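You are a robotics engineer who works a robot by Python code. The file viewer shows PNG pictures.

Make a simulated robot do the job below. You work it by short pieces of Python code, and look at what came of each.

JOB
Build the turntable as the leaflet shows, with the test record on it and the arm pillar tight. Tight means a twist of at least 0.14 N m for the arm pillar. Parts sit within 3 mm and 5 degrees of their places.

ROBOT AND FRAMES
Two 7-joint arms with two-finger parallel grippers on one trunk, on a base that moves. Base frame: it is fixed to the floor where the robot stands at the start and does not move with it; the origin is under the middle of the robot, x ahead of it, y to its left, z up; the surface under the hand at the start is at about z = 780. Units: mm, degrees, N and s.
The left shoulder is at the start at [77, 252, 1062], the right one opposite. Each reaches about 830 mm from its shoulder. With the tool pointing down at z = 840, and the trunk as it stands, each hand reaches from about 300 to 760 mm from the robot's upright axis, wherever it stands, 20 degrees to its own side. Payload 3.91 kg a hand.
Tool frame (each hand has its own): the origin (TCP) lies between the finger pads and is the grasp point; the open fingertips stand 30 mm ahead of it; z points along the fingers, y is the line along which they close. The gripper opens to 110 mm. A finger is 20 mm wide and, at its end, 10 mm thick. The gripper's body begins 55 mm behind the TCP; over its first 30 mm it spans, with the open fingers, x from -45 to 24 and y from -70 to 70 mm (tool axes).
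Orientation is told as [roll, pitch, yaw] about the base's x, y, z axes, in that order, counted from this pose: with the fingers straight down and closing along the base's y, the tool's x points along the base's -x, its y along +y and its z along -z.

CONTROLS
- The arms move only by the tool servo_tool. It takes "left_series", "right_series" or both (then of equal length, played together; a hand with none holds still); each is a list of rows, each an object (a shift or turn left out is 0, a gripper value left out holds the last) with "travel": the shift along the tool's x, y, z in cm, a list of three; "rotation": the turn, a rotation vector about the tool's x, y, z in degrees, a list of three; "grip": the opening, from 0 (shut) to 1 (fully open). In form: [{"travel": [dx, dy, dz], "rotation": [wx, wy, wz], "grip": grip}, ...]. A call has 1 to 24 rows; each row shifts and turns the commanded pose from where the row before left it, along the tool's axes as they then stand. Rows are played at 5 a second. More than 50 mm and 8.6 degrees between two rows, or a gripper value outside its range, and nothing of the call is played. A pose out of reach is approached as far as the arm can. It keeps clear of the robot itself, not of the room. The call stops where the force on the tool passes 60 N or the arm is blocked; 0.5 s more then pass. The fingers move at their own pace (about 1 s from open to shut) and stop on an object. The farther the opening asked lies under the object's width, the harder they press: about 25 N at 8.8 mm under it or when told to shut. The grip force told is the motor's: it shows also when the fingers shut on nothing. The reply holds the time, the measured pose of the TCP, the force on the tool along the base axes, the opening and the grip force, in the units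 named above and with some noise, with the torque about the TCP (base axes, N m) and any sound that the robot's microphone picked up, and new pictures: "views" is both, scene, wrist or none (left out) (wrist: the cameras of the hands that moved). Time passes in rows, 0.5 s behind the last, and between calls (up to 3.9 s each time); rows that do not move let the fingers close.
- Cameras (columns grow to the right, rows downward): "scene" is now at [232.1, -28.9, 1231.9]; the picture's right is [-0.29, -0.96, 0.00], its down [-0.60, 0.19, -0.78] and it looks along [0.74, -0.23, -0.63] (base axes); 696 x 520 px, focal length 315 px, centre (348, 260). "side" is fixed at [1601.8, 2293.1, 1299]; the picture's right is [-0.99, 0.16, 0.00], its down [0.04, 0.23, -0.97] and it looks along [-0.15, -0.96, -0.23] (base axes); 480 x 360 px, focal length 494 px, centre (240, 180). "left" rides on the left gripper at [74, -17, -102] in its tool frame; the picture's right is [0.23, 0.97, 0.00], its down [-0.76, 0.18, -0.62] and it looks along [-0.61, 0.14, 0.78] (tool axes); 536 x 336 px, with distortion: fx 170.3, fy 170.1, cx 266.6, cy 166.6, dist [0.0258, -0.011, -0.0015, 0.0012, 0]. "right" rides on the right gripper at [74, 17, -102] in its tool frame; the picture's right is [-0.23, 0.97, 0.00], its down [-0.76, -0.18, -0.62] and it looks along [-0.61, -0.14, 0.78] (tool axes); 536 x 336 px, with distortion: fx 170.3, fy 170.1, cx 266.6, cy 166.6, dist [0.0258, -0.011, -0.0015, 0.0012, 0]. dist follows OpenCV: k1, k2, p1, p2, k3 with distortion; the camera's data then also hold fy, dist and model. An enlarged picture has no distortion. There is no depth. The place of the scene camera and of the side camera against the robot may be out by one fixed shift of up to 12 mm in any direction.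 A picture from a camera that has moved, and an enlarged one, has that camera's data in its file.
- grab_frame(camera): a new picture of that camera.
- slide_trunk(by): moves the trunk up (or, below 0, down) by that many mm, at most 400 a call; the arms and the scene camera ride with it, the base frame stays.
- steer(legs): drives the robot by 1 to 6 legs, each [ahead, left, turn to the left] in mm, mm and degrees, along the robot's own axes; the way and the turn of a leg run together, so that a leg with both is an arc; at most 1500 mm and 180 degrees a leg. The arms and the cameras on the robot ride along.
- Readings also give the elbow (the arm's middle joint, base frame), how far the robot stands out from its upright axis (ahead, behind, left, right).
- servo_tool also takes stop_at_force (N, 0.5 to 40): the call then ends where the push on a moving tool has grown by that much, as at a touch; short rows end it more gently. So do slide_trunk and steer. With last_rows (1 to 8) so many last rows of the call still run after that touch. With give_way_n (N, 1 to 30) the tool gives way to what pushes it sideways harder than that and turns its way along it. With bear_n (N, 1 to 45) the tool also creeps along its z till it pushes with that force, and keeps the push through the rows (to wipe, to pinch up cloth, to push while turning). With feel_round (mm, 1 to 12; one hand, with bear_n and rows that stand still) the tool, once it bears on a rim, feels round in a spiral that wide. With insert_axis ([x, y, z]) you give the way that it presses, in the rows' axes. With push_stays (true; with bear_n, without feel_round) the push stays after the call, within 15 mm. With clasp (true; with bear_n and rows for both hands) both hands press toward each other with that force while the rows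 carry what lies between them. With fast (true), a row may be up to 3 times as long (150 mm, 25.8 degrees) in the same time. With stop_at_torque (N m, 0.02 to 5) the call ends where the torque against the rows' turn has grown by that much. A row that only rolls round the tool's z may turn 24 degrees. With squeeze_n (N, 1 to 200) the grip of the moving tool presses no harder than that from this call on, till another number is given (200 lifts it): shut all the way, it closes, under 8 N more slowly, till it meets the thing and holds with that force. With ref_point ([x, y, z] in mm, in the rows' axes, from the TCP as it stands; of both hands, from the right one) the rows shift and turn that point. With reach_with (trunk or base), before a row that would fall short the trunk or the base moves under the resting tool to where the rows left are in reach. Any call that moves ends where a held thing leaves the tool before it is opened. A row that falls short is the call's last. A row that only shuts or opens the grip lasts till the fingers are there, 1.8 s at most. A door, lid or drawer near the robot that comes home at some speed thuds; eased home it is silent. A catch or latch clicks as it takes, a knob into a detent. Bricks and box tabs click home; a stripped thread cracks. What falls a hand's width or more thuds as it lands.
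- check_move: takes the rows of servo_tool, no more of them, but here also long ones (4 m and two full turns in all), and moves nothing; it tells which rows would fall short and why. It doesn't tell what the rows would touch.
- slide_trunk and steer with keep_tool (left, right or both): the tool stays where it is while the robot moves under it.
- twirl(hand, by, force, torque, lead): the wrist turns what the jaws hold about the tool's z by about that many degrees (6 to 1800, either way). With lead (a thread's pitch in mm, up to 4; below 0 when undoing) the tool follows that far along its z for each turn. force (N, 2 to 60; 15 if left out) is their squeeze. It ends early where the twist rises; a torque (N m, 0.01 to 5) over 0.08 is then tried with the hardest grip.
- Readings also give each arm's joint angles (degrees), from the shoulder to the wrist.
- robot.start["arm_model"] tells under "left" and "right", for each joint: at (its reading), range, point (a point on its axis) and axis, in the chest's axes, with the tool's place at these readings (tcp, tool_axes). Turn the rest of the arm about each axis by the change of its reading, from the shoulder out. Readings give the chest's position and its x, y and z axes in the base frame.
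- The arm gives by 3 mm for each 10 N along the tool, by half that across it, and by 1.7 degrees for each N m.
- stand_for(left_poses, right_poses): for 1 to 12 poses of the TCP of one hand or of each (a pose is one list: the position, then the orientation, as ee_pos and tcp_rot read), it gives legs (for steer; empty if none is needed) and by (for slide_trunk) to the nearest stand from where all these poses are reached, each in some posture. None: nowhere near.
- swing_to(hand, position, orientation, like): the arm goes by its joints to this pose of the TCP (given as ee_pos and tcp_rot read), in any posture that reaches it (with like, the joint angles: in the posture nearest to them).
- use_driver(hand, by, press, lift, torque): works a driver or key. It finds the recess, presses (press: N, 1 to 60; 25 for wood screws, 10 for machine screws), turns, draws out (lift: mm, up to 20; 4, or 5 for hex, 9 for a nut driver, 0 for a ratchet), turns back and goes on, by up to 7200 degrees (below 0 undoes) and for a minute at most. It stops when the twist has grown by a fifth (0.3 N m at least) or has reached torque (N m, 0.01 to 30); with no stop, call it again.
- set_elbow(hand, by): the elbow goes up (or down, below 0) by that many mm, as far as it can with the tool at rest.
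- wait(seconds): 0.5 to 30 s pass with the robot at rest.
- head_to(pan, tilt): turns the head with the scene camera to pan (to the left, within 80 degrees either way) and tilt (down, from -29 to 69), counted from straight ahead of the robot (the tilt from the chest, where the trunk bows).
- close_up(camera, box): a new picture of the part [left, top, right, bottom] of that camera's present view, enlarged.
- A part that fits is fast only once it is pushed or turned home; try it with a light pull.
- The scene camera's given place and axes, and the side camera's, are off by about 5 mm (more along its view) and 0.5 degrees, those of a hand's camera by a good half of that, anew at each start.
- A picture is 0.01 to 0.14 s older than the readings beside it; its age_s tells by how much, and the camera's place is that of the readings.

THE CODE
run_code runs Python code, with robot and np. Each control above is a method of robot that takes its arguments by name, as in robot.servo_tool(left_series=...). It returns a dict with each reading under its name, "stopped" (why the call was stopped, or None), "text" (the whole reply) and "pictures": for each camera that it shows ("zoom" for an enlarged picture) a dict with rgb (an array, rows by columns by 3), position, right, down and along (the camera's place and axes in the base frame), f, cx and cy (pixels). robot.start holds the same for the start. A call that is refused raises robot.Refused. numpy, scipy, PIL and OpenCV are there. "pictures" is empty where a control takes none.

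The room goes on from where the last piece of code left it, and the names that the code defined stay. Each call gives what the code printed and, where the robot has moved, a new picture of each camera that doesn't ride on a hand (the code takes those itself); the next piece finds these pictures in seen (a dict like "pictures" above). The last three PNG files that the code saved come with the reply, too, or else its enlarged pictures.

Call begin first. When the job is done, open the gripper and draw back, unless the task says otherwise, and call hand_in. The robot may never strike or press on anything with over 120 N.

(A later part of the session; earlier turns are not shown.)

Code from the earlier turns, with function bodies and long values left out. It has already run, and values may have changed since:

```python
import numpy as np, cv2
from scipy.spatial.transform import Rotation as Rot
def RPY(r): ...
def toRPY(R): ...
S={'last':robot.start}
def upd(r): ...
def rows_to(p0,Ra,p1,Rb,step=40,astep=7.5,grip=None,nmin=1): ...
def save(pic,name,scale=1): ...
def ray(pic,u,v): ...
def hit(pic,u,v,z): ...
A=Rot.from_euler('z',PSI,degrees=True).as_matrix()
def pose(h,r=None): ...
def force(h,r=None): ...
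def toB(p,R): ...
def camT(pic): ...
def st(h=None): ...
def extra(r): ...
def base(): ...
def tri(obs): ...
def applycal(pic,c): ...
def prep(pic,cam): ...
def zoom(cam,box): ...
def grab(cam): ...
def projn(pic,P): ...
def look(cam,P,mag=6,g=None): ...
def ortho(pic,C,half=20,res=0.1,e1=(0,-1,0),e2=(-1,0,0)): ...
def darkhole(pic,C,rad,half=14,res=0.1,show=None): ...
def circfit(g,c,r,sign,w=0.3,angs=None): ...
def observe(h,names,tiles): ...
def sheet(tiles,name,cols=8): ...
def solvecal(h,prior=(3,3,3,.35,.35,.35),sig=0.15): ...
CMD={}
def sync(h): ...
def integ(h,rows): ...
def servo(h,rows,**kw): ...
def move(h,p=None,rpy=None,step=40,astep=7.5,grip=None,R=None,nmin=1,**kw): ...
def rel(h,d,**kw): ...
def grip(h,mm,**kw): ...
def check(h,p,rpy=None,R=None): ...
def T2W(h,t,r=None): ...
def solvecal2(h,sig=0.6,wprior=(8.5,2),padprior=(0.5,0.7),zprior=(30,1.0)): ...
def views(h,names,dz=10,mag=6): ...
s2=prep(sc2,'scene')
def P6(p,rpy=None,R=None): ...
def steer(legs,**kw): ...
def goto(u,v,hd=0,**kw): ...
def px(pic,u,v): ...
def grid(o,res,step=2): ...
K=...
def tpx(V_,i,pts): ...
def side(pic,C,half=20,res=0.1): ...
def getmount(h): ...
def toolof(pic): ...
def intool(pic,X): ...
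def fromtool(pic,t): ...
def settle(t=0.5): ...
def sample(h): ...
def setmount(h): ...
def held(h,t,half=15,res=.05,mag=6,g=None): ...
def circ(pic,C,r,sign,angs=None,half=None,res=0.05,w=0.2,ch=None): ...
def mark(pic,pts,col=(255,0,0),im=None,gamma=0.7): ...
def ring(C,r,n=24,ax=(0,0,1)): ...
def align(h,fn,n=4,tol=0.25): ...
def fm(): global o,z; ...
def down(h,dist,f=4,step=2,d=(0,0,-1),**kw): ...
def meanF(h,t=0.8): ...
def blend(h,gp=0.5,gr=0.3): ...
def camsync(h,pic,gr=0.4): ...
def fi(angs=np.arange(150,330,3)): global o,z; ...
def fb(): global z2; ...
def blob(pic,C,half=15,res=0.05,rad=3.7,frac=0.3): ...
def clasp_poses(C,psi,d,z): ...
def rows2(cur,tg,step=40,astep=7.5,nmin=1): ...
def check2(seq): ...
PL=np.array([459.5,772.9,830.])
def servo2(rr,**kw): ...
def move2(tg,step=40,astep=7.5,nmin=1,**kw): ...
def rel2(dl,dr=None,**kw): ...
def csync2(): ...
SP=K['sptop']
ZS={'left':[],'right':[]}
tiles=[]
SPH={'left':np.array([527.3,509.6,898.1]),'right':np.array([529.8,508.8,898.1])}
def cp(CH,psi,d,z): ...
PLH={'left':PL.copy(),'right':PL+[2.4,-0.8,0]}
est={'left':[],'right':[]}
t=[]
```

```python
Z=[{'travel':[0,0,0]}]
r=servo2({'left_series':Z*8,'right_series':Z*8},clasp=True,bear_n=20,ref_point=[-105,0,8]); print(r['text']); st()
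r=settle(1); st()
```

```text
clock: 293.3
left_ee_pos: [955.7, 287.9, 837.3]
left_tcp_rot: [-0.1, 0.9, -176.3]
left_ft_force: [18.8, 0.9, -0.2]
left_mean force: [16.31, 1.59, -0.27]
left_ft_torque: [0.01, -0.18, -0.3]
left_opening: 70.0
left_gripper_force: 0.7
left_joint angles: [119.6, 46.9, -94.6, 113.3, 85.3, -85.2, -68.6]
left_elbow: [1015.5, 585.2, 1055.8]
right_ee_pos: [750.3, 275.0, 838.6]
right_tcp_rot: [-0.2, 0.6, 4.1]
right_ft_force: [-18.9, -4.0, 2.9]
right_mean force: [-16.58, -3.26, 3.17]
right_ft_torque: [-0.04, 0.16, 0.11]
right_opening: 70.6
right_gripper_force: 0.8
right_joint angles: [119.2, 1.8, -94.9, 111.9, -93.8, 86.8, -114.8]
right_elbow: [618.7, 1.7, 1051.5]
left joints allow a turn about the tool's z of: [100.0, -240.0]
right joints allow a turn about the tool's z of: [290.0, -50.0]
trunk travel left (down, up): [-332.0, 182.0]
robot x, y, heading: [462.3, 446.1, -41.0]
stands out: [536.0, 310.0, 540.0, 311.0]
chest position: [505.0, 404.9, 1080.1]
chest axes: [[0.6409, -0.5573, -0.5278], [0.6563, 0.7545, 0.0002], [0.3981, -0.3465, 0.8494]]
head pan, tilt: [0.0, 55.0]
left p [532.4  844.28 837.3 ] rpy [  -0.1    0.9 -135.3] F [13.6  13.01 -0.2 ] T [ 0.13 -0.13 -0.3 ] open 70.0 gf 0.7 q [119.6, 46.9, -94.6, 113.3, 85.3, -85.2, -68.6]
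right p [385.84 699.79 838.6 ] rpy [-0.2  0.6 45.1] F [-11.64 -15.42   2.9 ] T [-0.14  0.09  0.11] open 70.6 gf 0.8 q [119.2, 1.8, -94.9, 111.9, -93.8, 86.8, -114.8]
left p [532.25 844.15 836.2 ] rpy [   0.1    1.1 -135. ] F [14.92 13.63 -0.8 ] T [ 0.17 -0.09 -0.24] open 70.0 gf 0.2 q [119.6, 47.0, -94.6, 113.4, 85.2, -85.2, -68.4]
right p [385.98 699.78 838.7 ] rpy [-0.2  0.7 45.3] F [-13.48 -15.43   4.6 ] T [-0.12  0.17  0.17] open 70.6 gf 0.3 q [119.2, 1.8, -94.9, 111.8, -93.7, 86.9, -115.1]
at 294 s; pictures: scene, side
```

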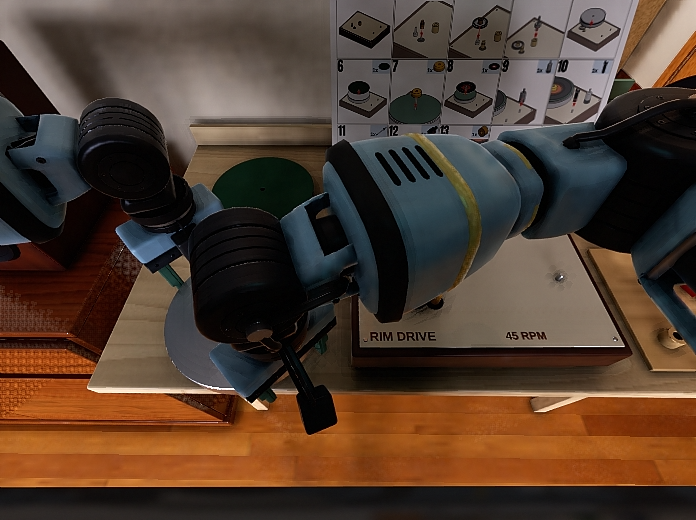

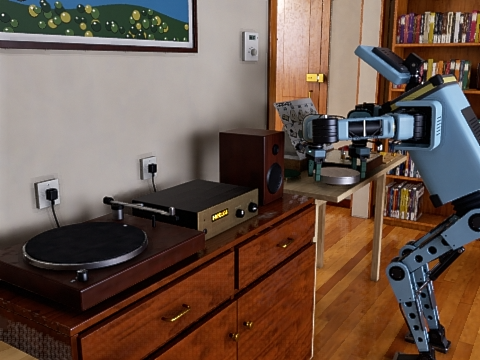

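```python
RC={'right':RPY([0,0,45]),'left':RPY([0,0,-135])}
def carry(d,step=4,F=20,dl=None,pad=0,**kw):
    d=np.array(d,float); n=max(1,int(np.ceil(np.linalg.norm(d)/step)))
    dd={'right':d,'left':d if dl is None else np.array(dl,float)}
    rr={h+'_series':[{'travel':(RC[h].T@dd[h]/n/10).tolist()}]*n+Z*pad for h in RC}
    r=servo2(rr,clasp=True,bear_n=F,ref_point=[-103,0,8],**kw); return r
def rimpics(name='sh',zt=8):
    t=[];out={}
    for h in('left','right'):
        g=grab(h); z=look(h,fromtool(g,[-5,0,15]),g=g,mag=2.8); p,R=toolof(z); out[h]=z
        t.append(cv2.resize(mark(z,ring(fromtool(z,[-103,0,zt]),99.5,120,ax=R[:,2])),(804,504)))
    sheet(t,name,2); return out
z_0=rimpics('sh0')
carry([0,0,12],step=2,F=24); print(meanF('left'),meanF('right')); st(); z_1=rimpics()
save(zoom('side',[295,135,375,195]),'sh2',1.5)
```

```text
[16.74 17.4  -3.49] [-16.9  -18.11  -2.89]
left p [530.95 844.87 848.5 ] rpy [   0.     1.3 -135.1] F [16.82 17.54 -3.5 ] T [ 0.26 -0.25 -0.32] open 70.1 gf 0.1 q [120.5, 47.1, -93.8, 113.9, 86.0, -86.5, -68.1]
right p [383.99 699.63 848.1 ] rpy [-0.1  1.1 45.3] F [-16.84 -17.82  -3.3 ] T [-0.16  0.17  0.12] open 70.7 gf 1.0 q [119.9, 1.7, -93.9, 111.7, -92.4, 87.6, -115.2]
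at 297 s; pictures: scene, side, sh0.png, sh.png, sh2.png
```

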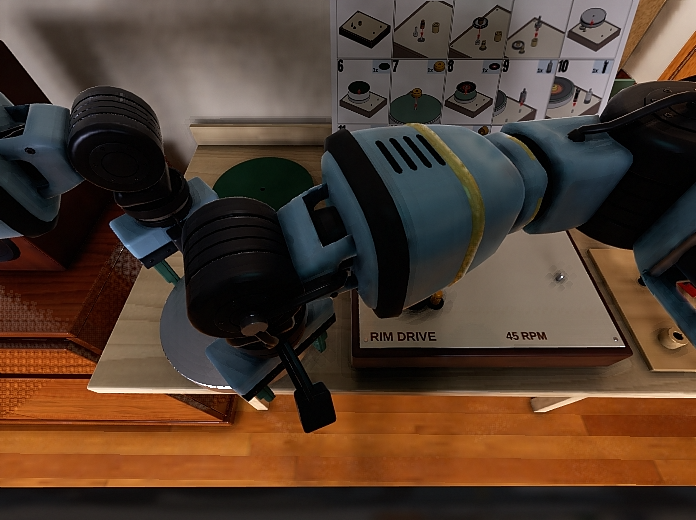

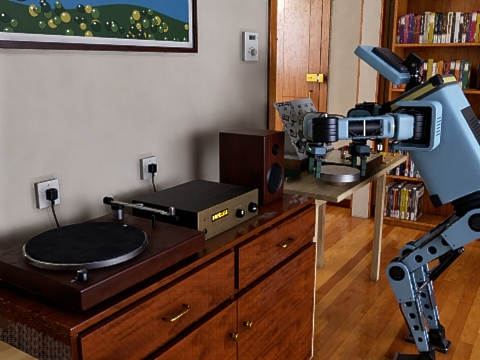

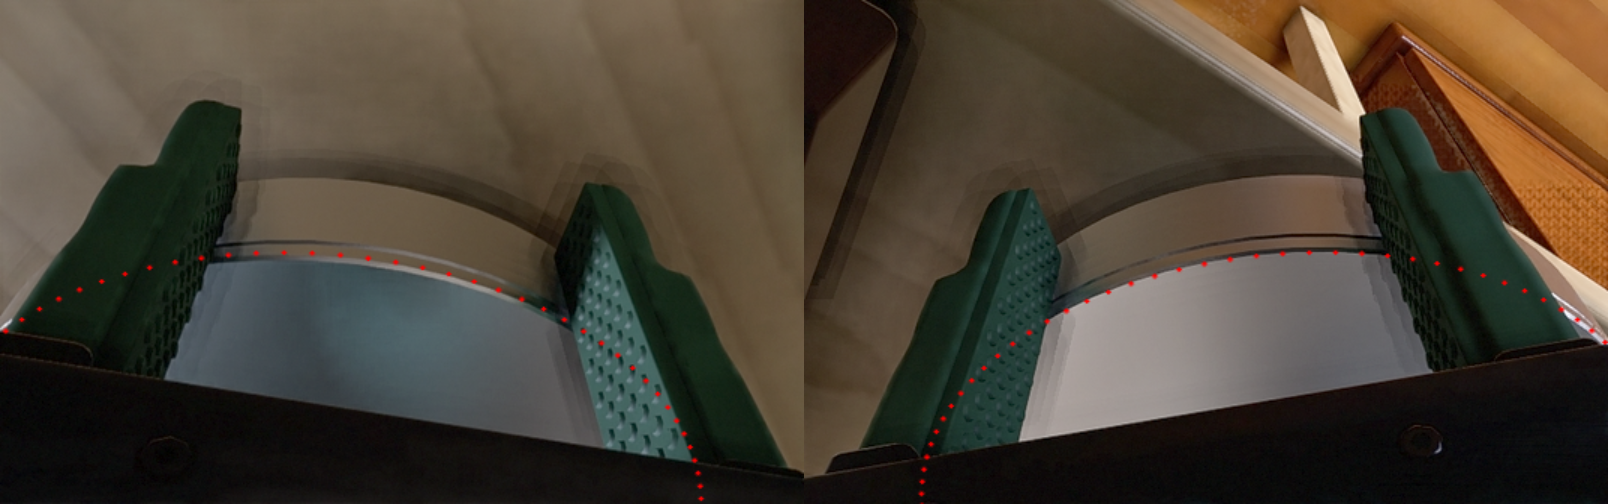

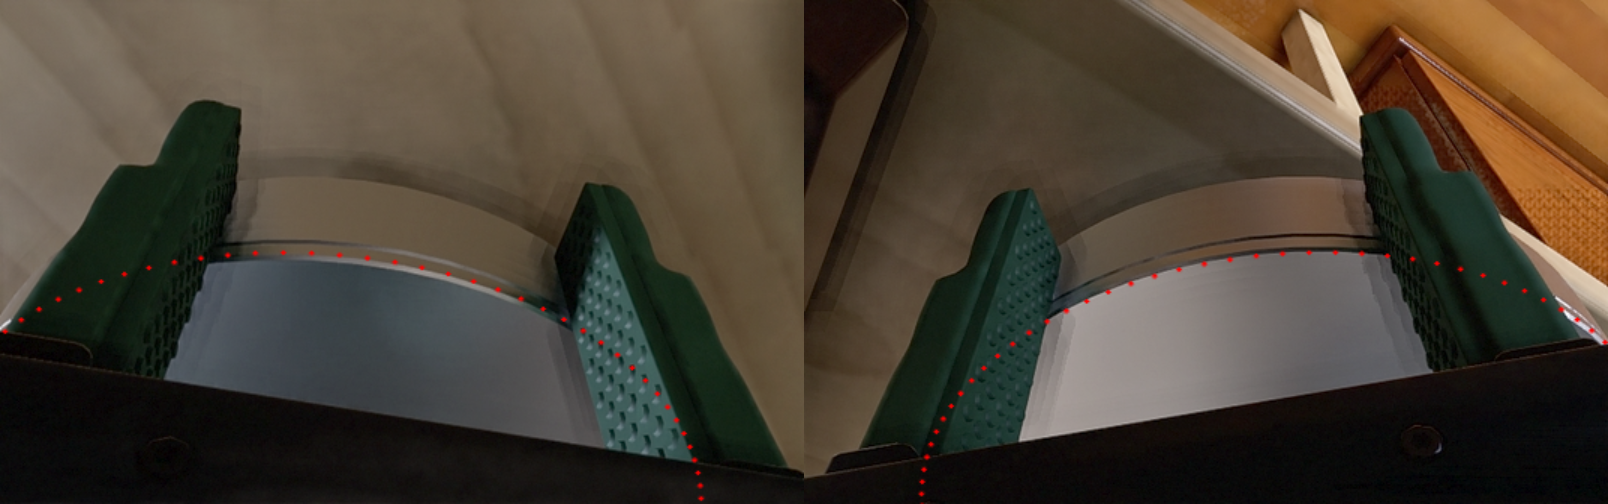

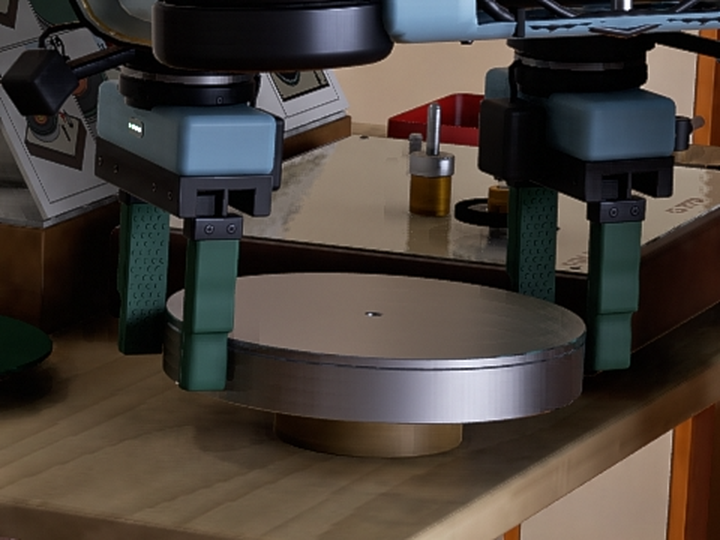

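```python
carry([0,0,102],step=8,F=24); print(meanF('left'),meanF('right')); st()
def mid(n=1):
    out=[]
    for h in('left','right'):
        g=grab(h); p,R=toolof(g); p2,_=pose(h); out.append(0.7*p+0.3*p2-SPH[h]*[1,1,0])
    return np.mean(out,0),out[0][2]-out[1][2]
m,dz=mid(); print(m,dz)
if min(pose('left')[0][2],pose('right')[0][2])>943:
    carry([-m[0],-m[1],0],step=12,F=24); print(meanF('left'),meanF('right')); st(); print(mid())
z_2=rimpics(); save(zoom('side',[315,125,395,185]),'sh2',1.5)
```

```text
[16.54 18.14 -3.32] [-16.54 -18.24  -3.  ]
left p [530.86 845.59 948.1 ] rpy [  -0.1    0.8 -134.9] F [16.78 18.04 -3.8 ] T [ 0.2  -0.17 -0.38] open 69.9 gf 0.5 q [128.6, 46.7, -86.0, 112.6, 96.9, -96.8, -68.5]
right p [387.28 699.05 950.7 ] rpy [-0.3  1.  45.5] F [-17.31 -18.49  -1.8 ] T [-0.22  0.21  0.12] open 70.6 gf 0.8 q [128.2, 1.7, -82.5, 110.7, -80.5, 95.5, -115.5]
[-70.04 263.58 948.93] -2.159674207425496
[15.7  17.47 -3.64] [-15.47 -17.7   -2.86]
left p [602.12 580.39 947.7 ] rpy [  -0.2    1.1 -135. ] F [15.77 16.76 -3.9 ] T [ 0.22 -0.23 -0.5 ] open 70.4 gf 0.9 q [127.1, -1.2, -84.9, 67.3, 92.0, -97.2, -66.2]
right p [457.37 434.29 948.7 ] rpy [-0.2  0.9 45.3] F [-15.94 -17.17  -2.8 ] T [-0.19  0.16  0.25] open 70.7 gf 1.2 q [121.8, 49.6, -75.9, 127.3, -81.0, 102.1, -146.8]
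(array([  1.6 ,  -0.63, 948.31]), np.float64(-0.6197584250743375))
at 309 s; pictures: scene, side, sh.png, sh2.png
```

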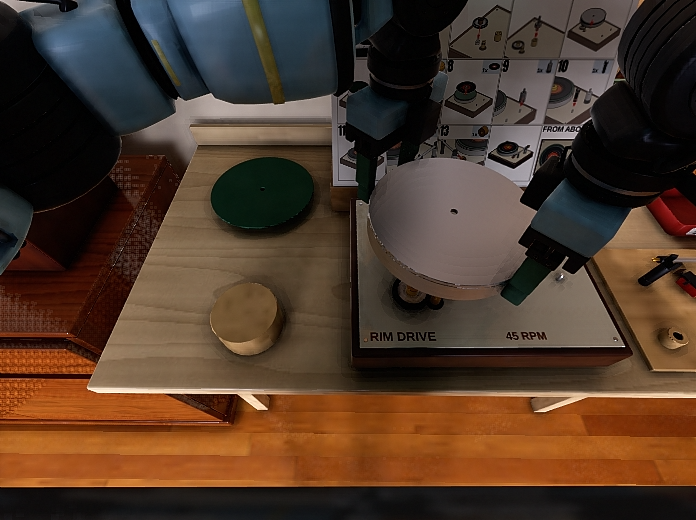

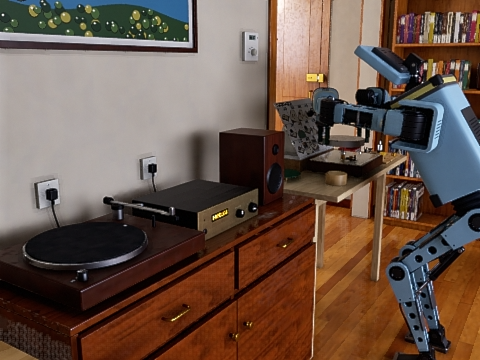

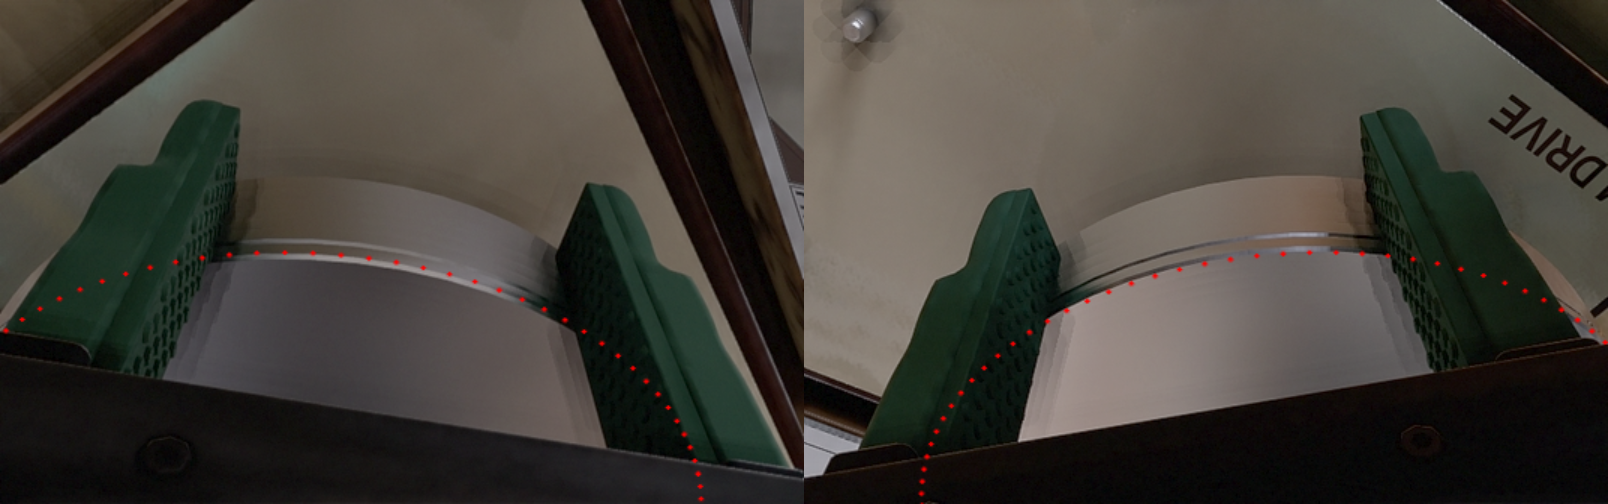

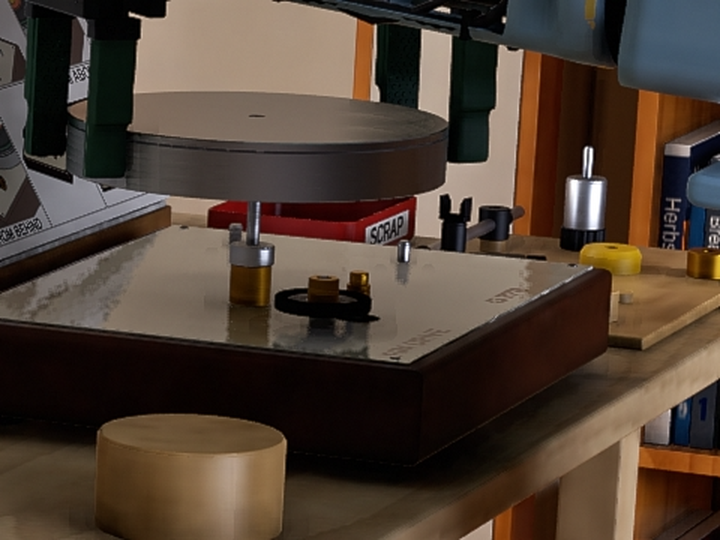

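```python
carry([-1.2,0.5,-29],step=5,F=24); settle(); m,dz=mid(); print(m,dz)
if np.hypot(*m[:2])>0.6: carry([-m[0],-m[1],0],F=24); settle(); m,dz=mid(); print(m,dz)
def tot(): 
    r=settle(0.6); return A.T@(np.array(r['left_mean force'])+np.array(r['right_mean force'])), r['left_mean force'][2], r['right_mean force'][2]
for i in range(7):
    carry([0,0,-3],step=1.5,F=24); F,a,b=tot(); m,dz=mid(); print(m,round(dz,1),F,a,b)
    if F[2]>-2: break
z=look('scene',[529,509,m[2]-8]); save(z,'sh',1.5)
```

```text
[  0.62  -0.44 919.45] -0.8413967411169097
[ -0.3    0.22 919.42] -0.29417922863592594
[ -0.65   0.63 916.72] -1.5 [ 0.38  0.21 -6.11] -3.42 -2.69
[ -0.39   0.42 913.79] -0.3 [ 0.06 -0.11 -6.53] -3.72 -2.81
[ -0.82   0.08 910.57] -0.6 [-0.03  0.36 -6.07] -3.57 -2.5
[ -0.44   0.33 908.22] 1.2 [ 0.01 -0.39 -6.2 ] -3.65 -2.55
[ -0.68   0.65 904.7 ] -1.5 [ 0.4  -0.26 -6.33] -3.52 -2.81
[ -0.43   0.22 901.16] 0.7 [-0.05 -0.68 -6.59] -3.43 -3.16
[ -0.06   0.51 898.39] -1.3 [ 0.61  0.04 -6.43] -3.28 -3.15
at 323 s; pictures: scene, side, sh.png
```

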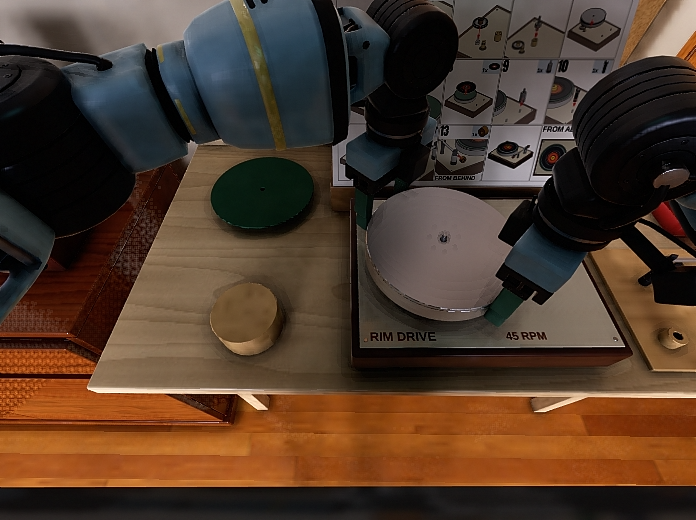

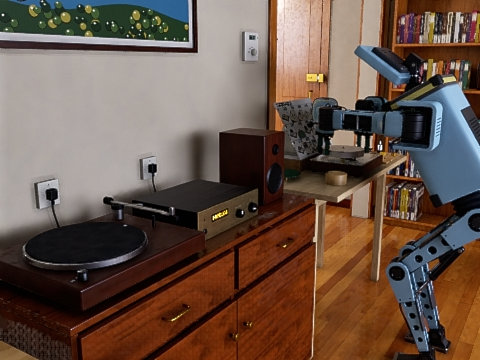

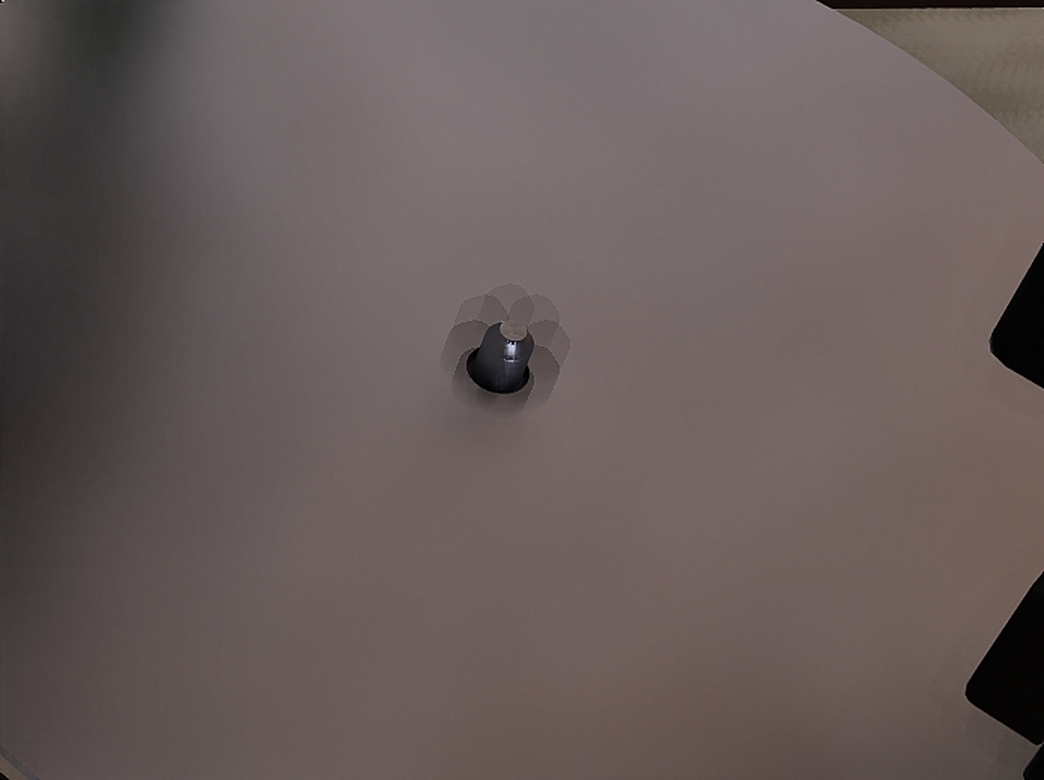

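```python
for i in range(12):
    carry([0,0,-2],step=1,F=24); F,a,b=tot(); m,dz=mid(); print(m,round(dz,1),F,a,b)
    if F[2]>2: break
st()
save(zoom('side',[315,125,395,185]),'sh2',1.5); z_3=rimpics()
```

```text
[  0.08   0.1  896.45] -1.0 [ 0.17 -0.58 -6.26] -3.52 -2.74
[ -0.16   0.22 894.67] 0.1 [ 0.06 -0.01 -6.49] -3.68 -2.81
[ -0.14   0.67 892.44] -1.1 [ 0.72 -0.1  -6.6 ] -3.68 -2.92
[ -0.88   0.42 889.99] 0.9 [ 0.51 -0.21 -5.85] -3.26 -2.59
[ -0.58   0.91 889.21] -1.2 [ 0.16 -0.28 -5.8 ] -3.03 -2.77
[ -0.11   0.12 886.24] -0.1 [ 0.55 -0.68 -5.49] -3.26 -2.23
[ -0.21  -0.1  885.43] -0.5 [ 0.67 -0.61 -6.43] -3.95 -2.48
[ -0.22   0.24 884.01] -0.0 [ 2.18 -2.85  0.95] -0.21 1.16
[ -0.72   0.36 883.76] -1.4 [ 1.81 -3.16  9.04] 3.48 5.56
left p [601.1  582.02 884.3 ] rpy [   0.2    1.1 -134.9] F [17.87 16.33  3.5 ] T [ 0.17 -0.24 -0.47] open 70.5 gf 1.5 q [120.7, -0.1, -87.4, 69.9, 87.0, -92.4, -65.0]
right p [455.13 436.71 884.3 ] rpy [-0.1  0.7 45.3] F [-15.51 -19.05   6.2 ] T [-0.23  0.09  0.26] open 70.7 gf 1.3 q [113.9, 50.5, -79.9, 129.1, -91.1, 97.1, -147.3]
at 335 s; pictures: scene, side, sh2.png, sh.png
```

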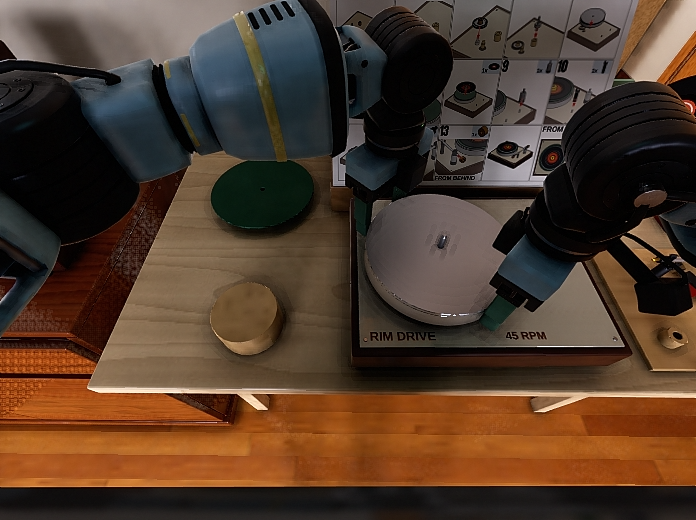

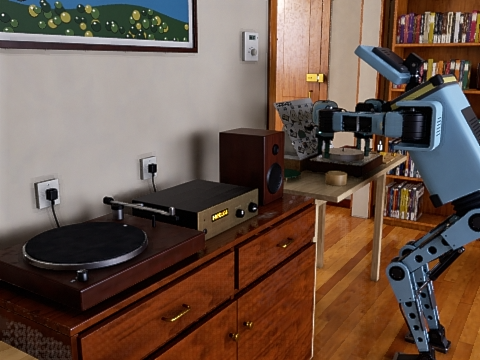

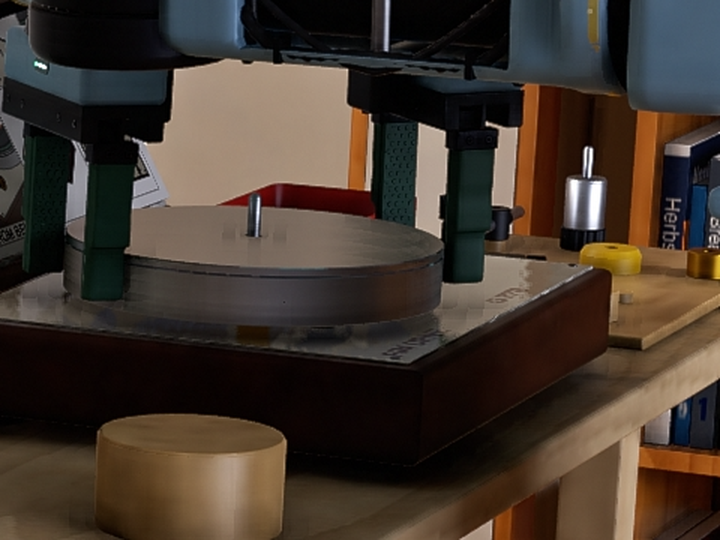

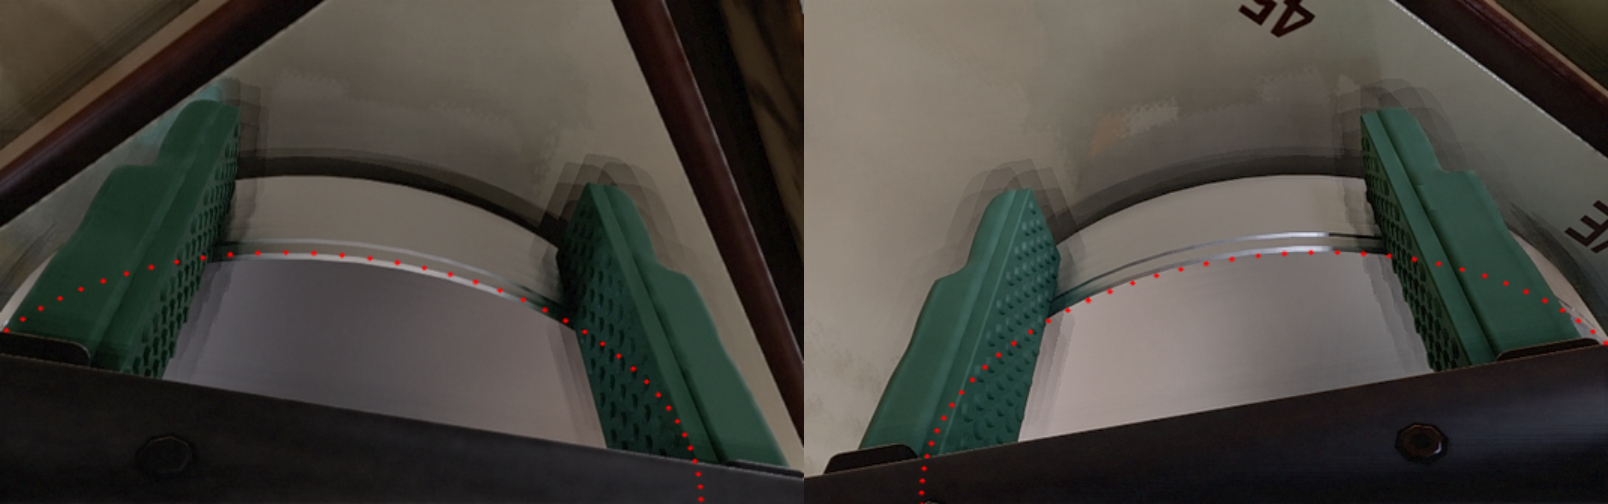

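```python
carry([0,0,2],step=1,F=16); print(tot())
rr={h+'_series':[{'travel':[0.15,0,0]}]*9 for h in RC}
r=servo2(rr); st()
for h in RC: CMD[h]=(pose(h)[0],RC[h])
rel2([0,0,80],step=15); csync2(); st()
save(zoom('side',[315,125,395,185]),'sh2',1.5)
```

```text
(array([ 1.41,  0.87, -2.04]), -1.47, -0.57)
left p [604.95 586.29 885.1 ] rpy [   0.1   -0.1 -134.7] F [-0.09 -0.21  0.5 ] T [ 0.01 -0.    0.01] open 69.4 gf 0.2 q [120.5, 0.3, -86.7, 68.7, 87.7, -92.5, -66.3]
right p [449.3  428.33 886.8 ] rpy [-0.  -0.2 44.9] F [-0.02 -0.28 -0.1 ] T [ 0.01 -0.02 -0.01] open 70.1 gf 0.1 q [113.6, 52.8, -79.1, 131.3, -91.1, 96.3, -146.9]
left p [603.38 584.13 964.2 ] rpy [   0.1   -0.1 -134.7] F [0.44 0.25 0.1 ] T [-0.01 -0.02  0.  ] open 69.4 gf 0.1 q [126.7, -0.9, -81.4, 66.6, 91.2, -99.7, -66.8]
right p [449.34 428.9  965.1 ] rpy [-0.  -0.2 44.9] F [-0.32  0.52  0.  ] T [-0.   -0.01  0.  ] open 70.1 gf 0.1 q [121.4, 51.2, -72.0, 128.9, -79.2, 103.6, -146.1]
at 341 s; pictures: scene, side, sh2.png
```

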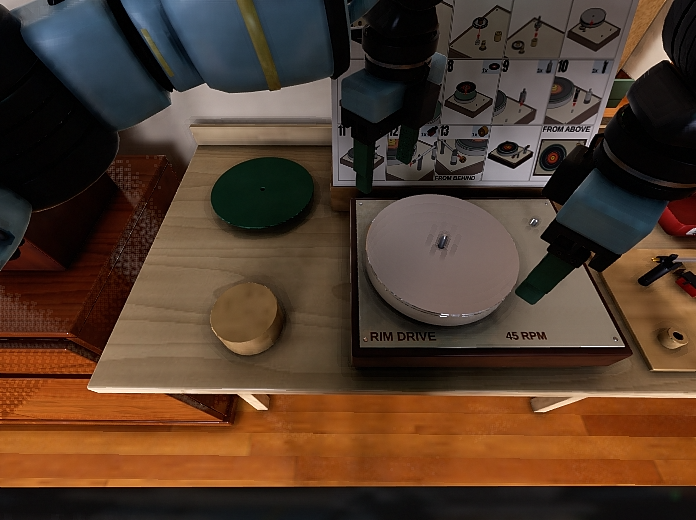

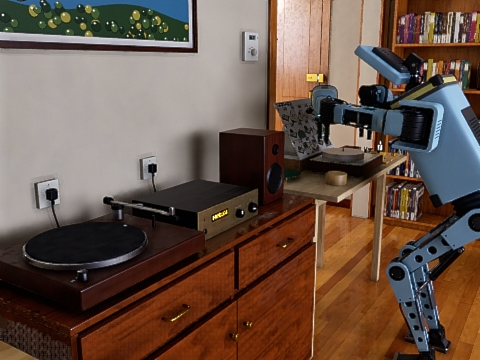

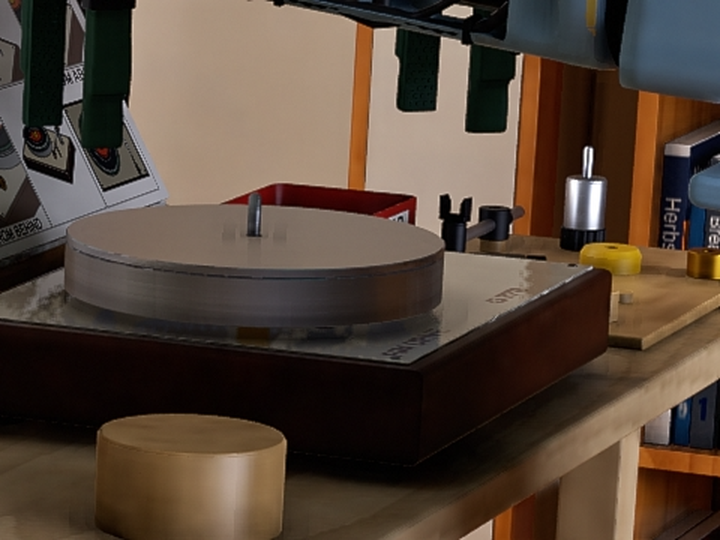

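```python
MT=np.array([736,812,803.])
def sf(tgs):
    L=[P6(t['left'][0],R=t['left'][1]) for t in tgs if 'left' in t]; Rr=[P6(t['right'][0],R=t['right'][1]) for t in tgs if 'right' in t]
    kw={}
    if L: kw['left_poses']=L
    if Rr: kw['right_poses']=Rr
    r=robot.stand_for(**kw); print(r['text'].replace('\n',' '),base()); return r
for psi in (45,55):
    sf([clasp_poses(MT,psi,106,832),clasp_poses(MT,psi,106,940)])
    sf([clasp_poses(MT,psi,106,832),clasp_poses(MT,psi,106,940),clasp_poses(SP,psi,100,940),clasp_poses(SP,psi,100,905)])
save(zoom('side',[270,150,350,210]),'sh2',1.5)
save(zoom('side',[330,100,480,330]),'sh1',1.5)
```

```text
legs: [[225.0, 0.0, 0.0]] by: 0.0 (np.float64(56.1687002014232), np.float64(640.0475037977124), 0.0)
legs: [[150.0, 75.0, 0.0], [0.0, 0.0, -15.0]] by: 100.0 (np.float64(56.1687002014232), np.float64(640.0475037977124), 0.0)
legs: [[225.0, 0.0, 0.0]] by: 0.0 (np.float64(56.1687002014232), np.float64(640.0475037977124), 0.0)
legs: [[150.0, 75.0, 0.0], [0.0, 0.0, -15.0]] by: 100.0 (np.float64(56.1687002014232), np.float64(640.0475037977124), 0.0)
at 341 s; pictures: scene, side, sh2.png, sh1.png
```

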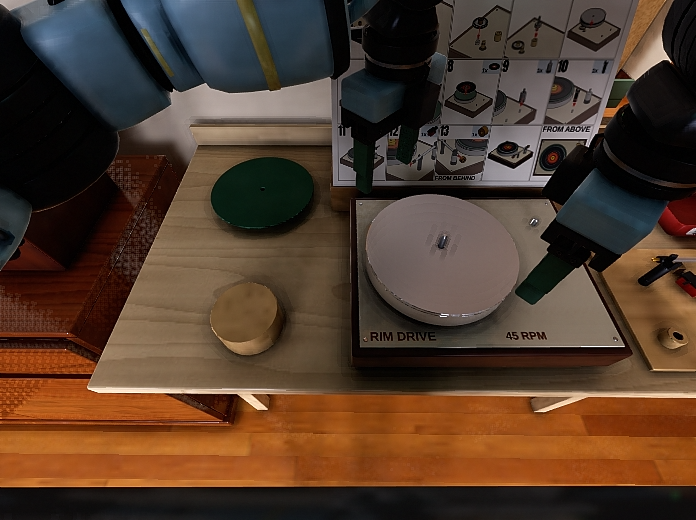

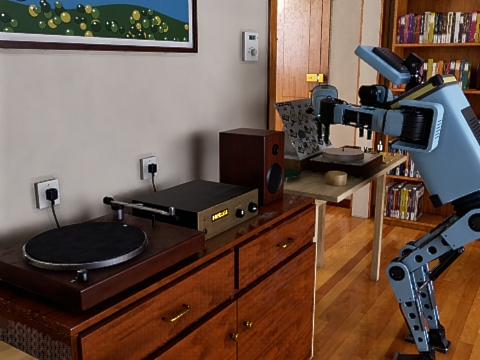

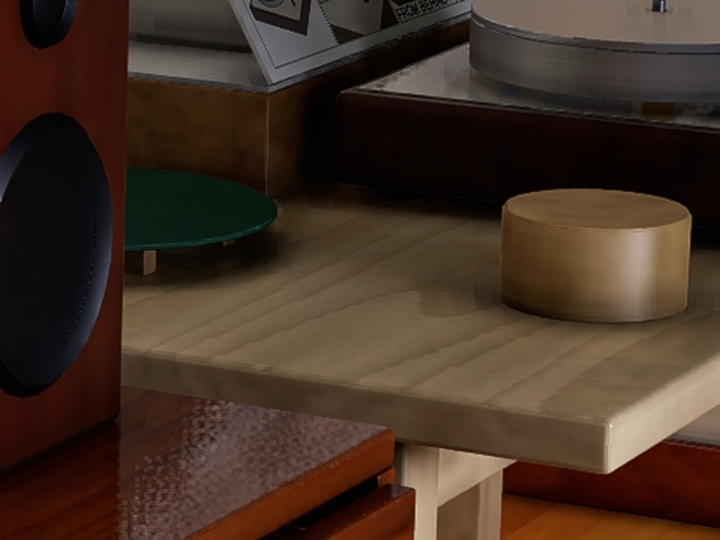

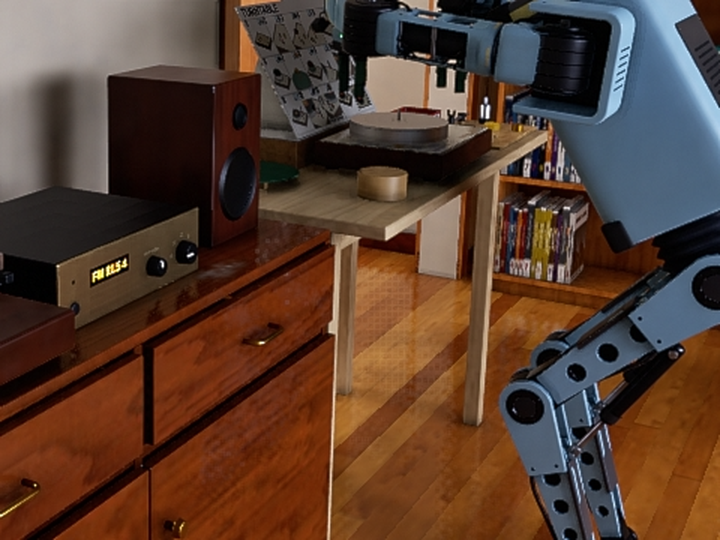

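```python
sd=prep(robot.start['pictures']['side'],'side')
print('speaker top front right',tri([(s2,251,86),(sd,283,131)]),'bottom',tri([(s2,261,172),(sd,283,196)]))
print('speaker top front left',tri([(s2,223,75),(sd,265,137)]))
move2({'left':(np.array([520,800,965.]),RPY([0,0,-120])),'right':(np.array([430,520,965.]),RPY([0,0,45]))}); csync2()
goto(215,700); st(); print(A.T@np.array(S['last']['left_elbow']))
```

```text
speaker top front right (array([ 568.06, 1083.06, 1041.67]), [0.62, 0.62]) bottom (array([ 555.76, 1098.07,  789.05]), [1.27, 1.27])
speaker top front left (array([ 556.5 , 1248.64, 1043.71]), [3.23, 3.23])
  >> the left forearm leant on something, up to 7 N
base [214.02 691.67  -0.1 ]
left p [678.51 857.73 964.3 ] rpy [   0.2    0.1 -119.9] F [-0.48  0.25  0.3 ] T [-0.04  0.    0.02] open 69.4 gf 0.0 q [128.9, 40.0, -80.7, 112.1, 99.6, -100.4, -46.6]
right p [588.16 580.45 965.6 ] rpy [-0.  -0.2 44.9] F [-0.26  0.3   0.4 ] T [ 0.01 -0.   -0.02] open 70.1 gf 0.1 q [128.3, 34.6, -76.7, 126.8, -76.2, 100.2, -131.0]
[ 563.37 1140.18 1093.4 ]
at 351 s; pictures: scene, side
```

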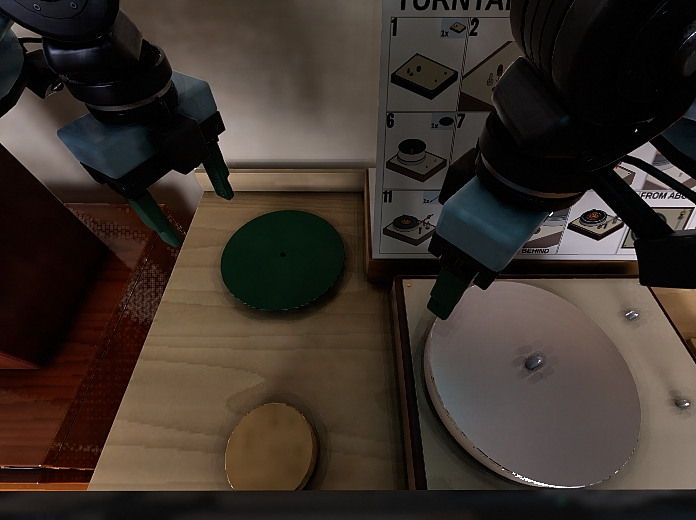

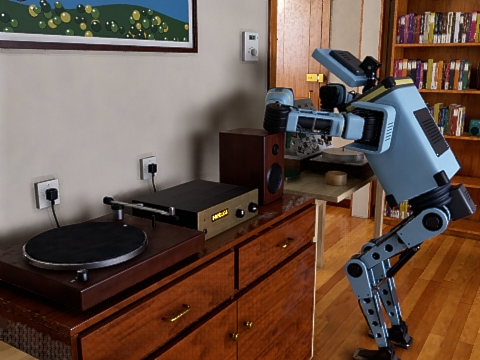

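```python
def elb(h): return A.T@np.array(S['last'][h+'_elbow'])
r=upd(robot.set_elbow(hand='left',by=80)); extra(r); print(elb('left')); st('left')
z=zoom('side',[200,85,360,205]); save(z,'sh1',1.5)
g=grab('side'); a=np.hstack([robot.start['pictures']['side']['rgb'][115:205,205:300],g['rgb'][115:205,205:300]]); save(a,'sh2',6)
```

```text
>> the left forearm leant on something, up to 9 N
[ 543.76 1138.5  1171.4 ]
left p [678.72 857.79 964.1 ] rpy [   0.1    0.1 -120. ] F [-0.16 -0.27  0.4 ] T [-0.02 -0.01 -0.03] open 69.4 gf 0.0 q [148.9, 39.2, -104.5, 112.0, 109.5, -85.0, -50.6]
at 352 s; pictures: scene, side, sh1.png, sh2.png
```

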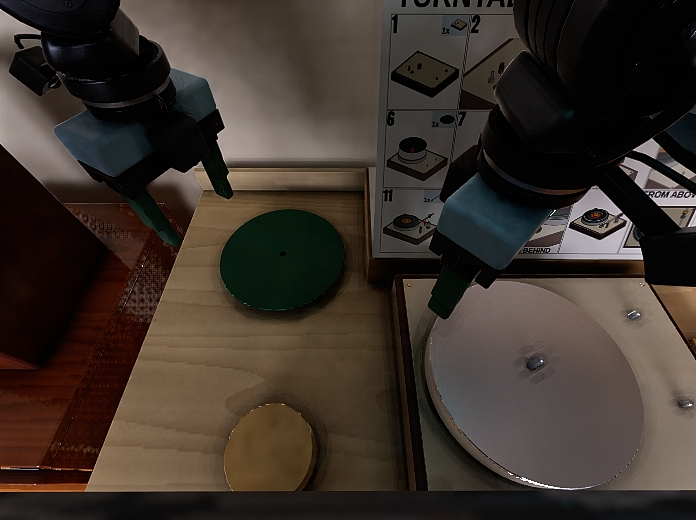

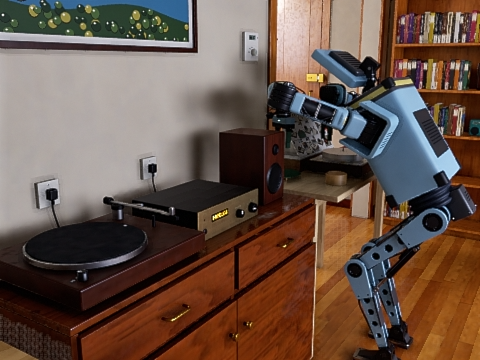

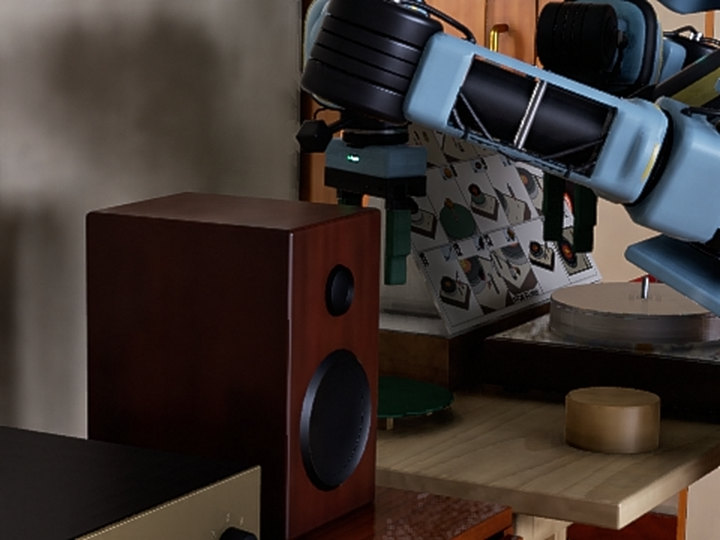

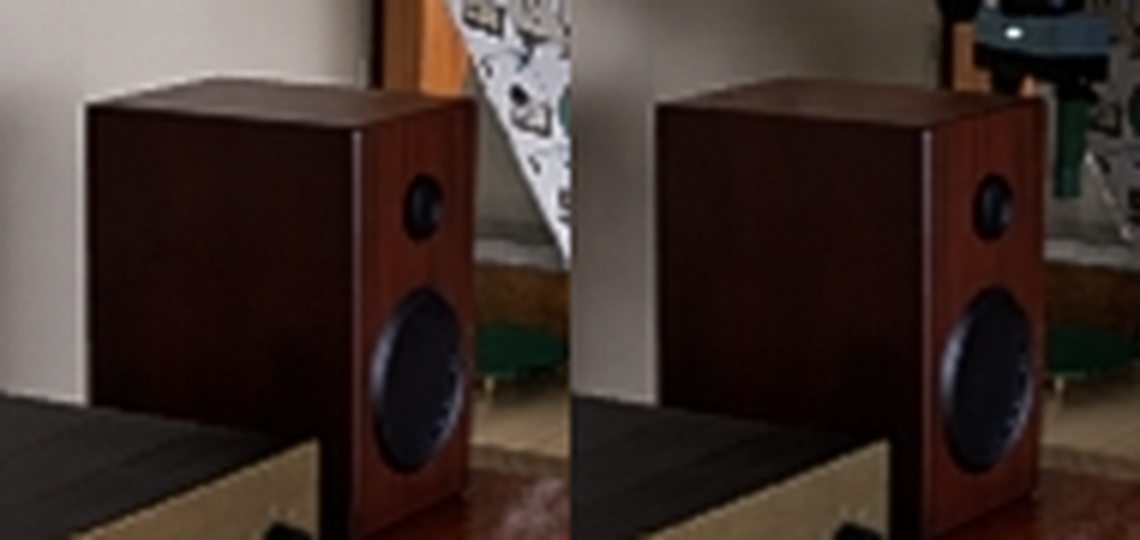

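```python
BOXLO=np.array([550,1078,780.]);BOXHI=np.array([770,1260,1046.])
def clear():
    e=elb('left'); w=pose('left')[0]-pose('left')[1][:,2]*190
    pts=[e+(w-e)*t for t in np.linspace(0,1,6)]
    return min(np.linalg.norm(np.maximum(0,np.maximum(BOXLO-p,p-BOXHI))) for p in pts)
def guard(lim=105):
    c=clear()
    if c<lim:
        r=upd(robot.set_elbow(hand='left',by=float(min(60,lim+15-c)))); extra(r); print('  elbow up',c,'->',clear(),elb('left'))
def gmove(tg,seg=30,aseg=30,**kw):
    cur={h:CMD[h] for h in tg}
    n=max(len(rows_to(*cur[h],*tg[h],seg,aseg)) for h in tg)
    for i in range(1,n+1):
        guard()
        t={h:(cur[h][0]+(tg[h][0]-cur[h][0])*i/n, cur[h][1]@Rot.from_rotvec(Rot.from_matrix(cur[h][1].T@tg[h][1]).as_rotvec()*i/n).as_matrix()) for h in tg}
        if len(tg)==2: r=move2(t,**kw)
        else:
            h=list(tg)[0]; r=move(h,t[h][0],R=t[h][1],**kw)
        if r['stopped'] or 'out of reach' in r['text'] or 'leant' in r['text']: print('halt'); return r
    print('clear',round(clear()),elb('left')); return r
print(clear())
csync2(); ZM=[];tiles=[]
for p,rpy in [([740,830,930],[0,0,-120]),([750,830,890],[0,0,-150]),([740,820,890],[0,0,-60]),([736,820,890],[0,0,0])]:
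    gmove({'left':(np.array(p,float),RPY(rpy))}); settle(); z=look('left',MT); camsync('left',z); ZM.append(z); tiles.append(cv2.resize(mark(z,[],gamma=.5),(536,336)))
sheet(tiles,'sh',2); st('left')
```

```text
121.93988424549798
clear 107 [ 577.76 1092.67 1153.3 ]
  elbow up 94.99999999999977 -> 113.17286035432926 [ 581.28 1081.15 1160.8 ]
clear 101 [ 587.7  1079.71 1148.4 ]
  elbow up 100.97506603721511 -> 119.56355959136187 [ 579.01 1069.9  1169.5 ]
clear 126 [ 580.73 1068.22 1176.3 ]
clear 127 [ 581.08 1066.14 1176.2 ]
left p [736.67 818.72 890.9 ] rpy [ 0.1 -0.1  0.1] F [-0.27 -0.76  0.3 ] T [-0.01  0.   -0.01] open 69.4 gf 0.1 q [147.0, 25.2, -120.1, 98.4, 110.6, -69.3, 63.5]
at 368 s; pictures: scene, side, sh.png
```

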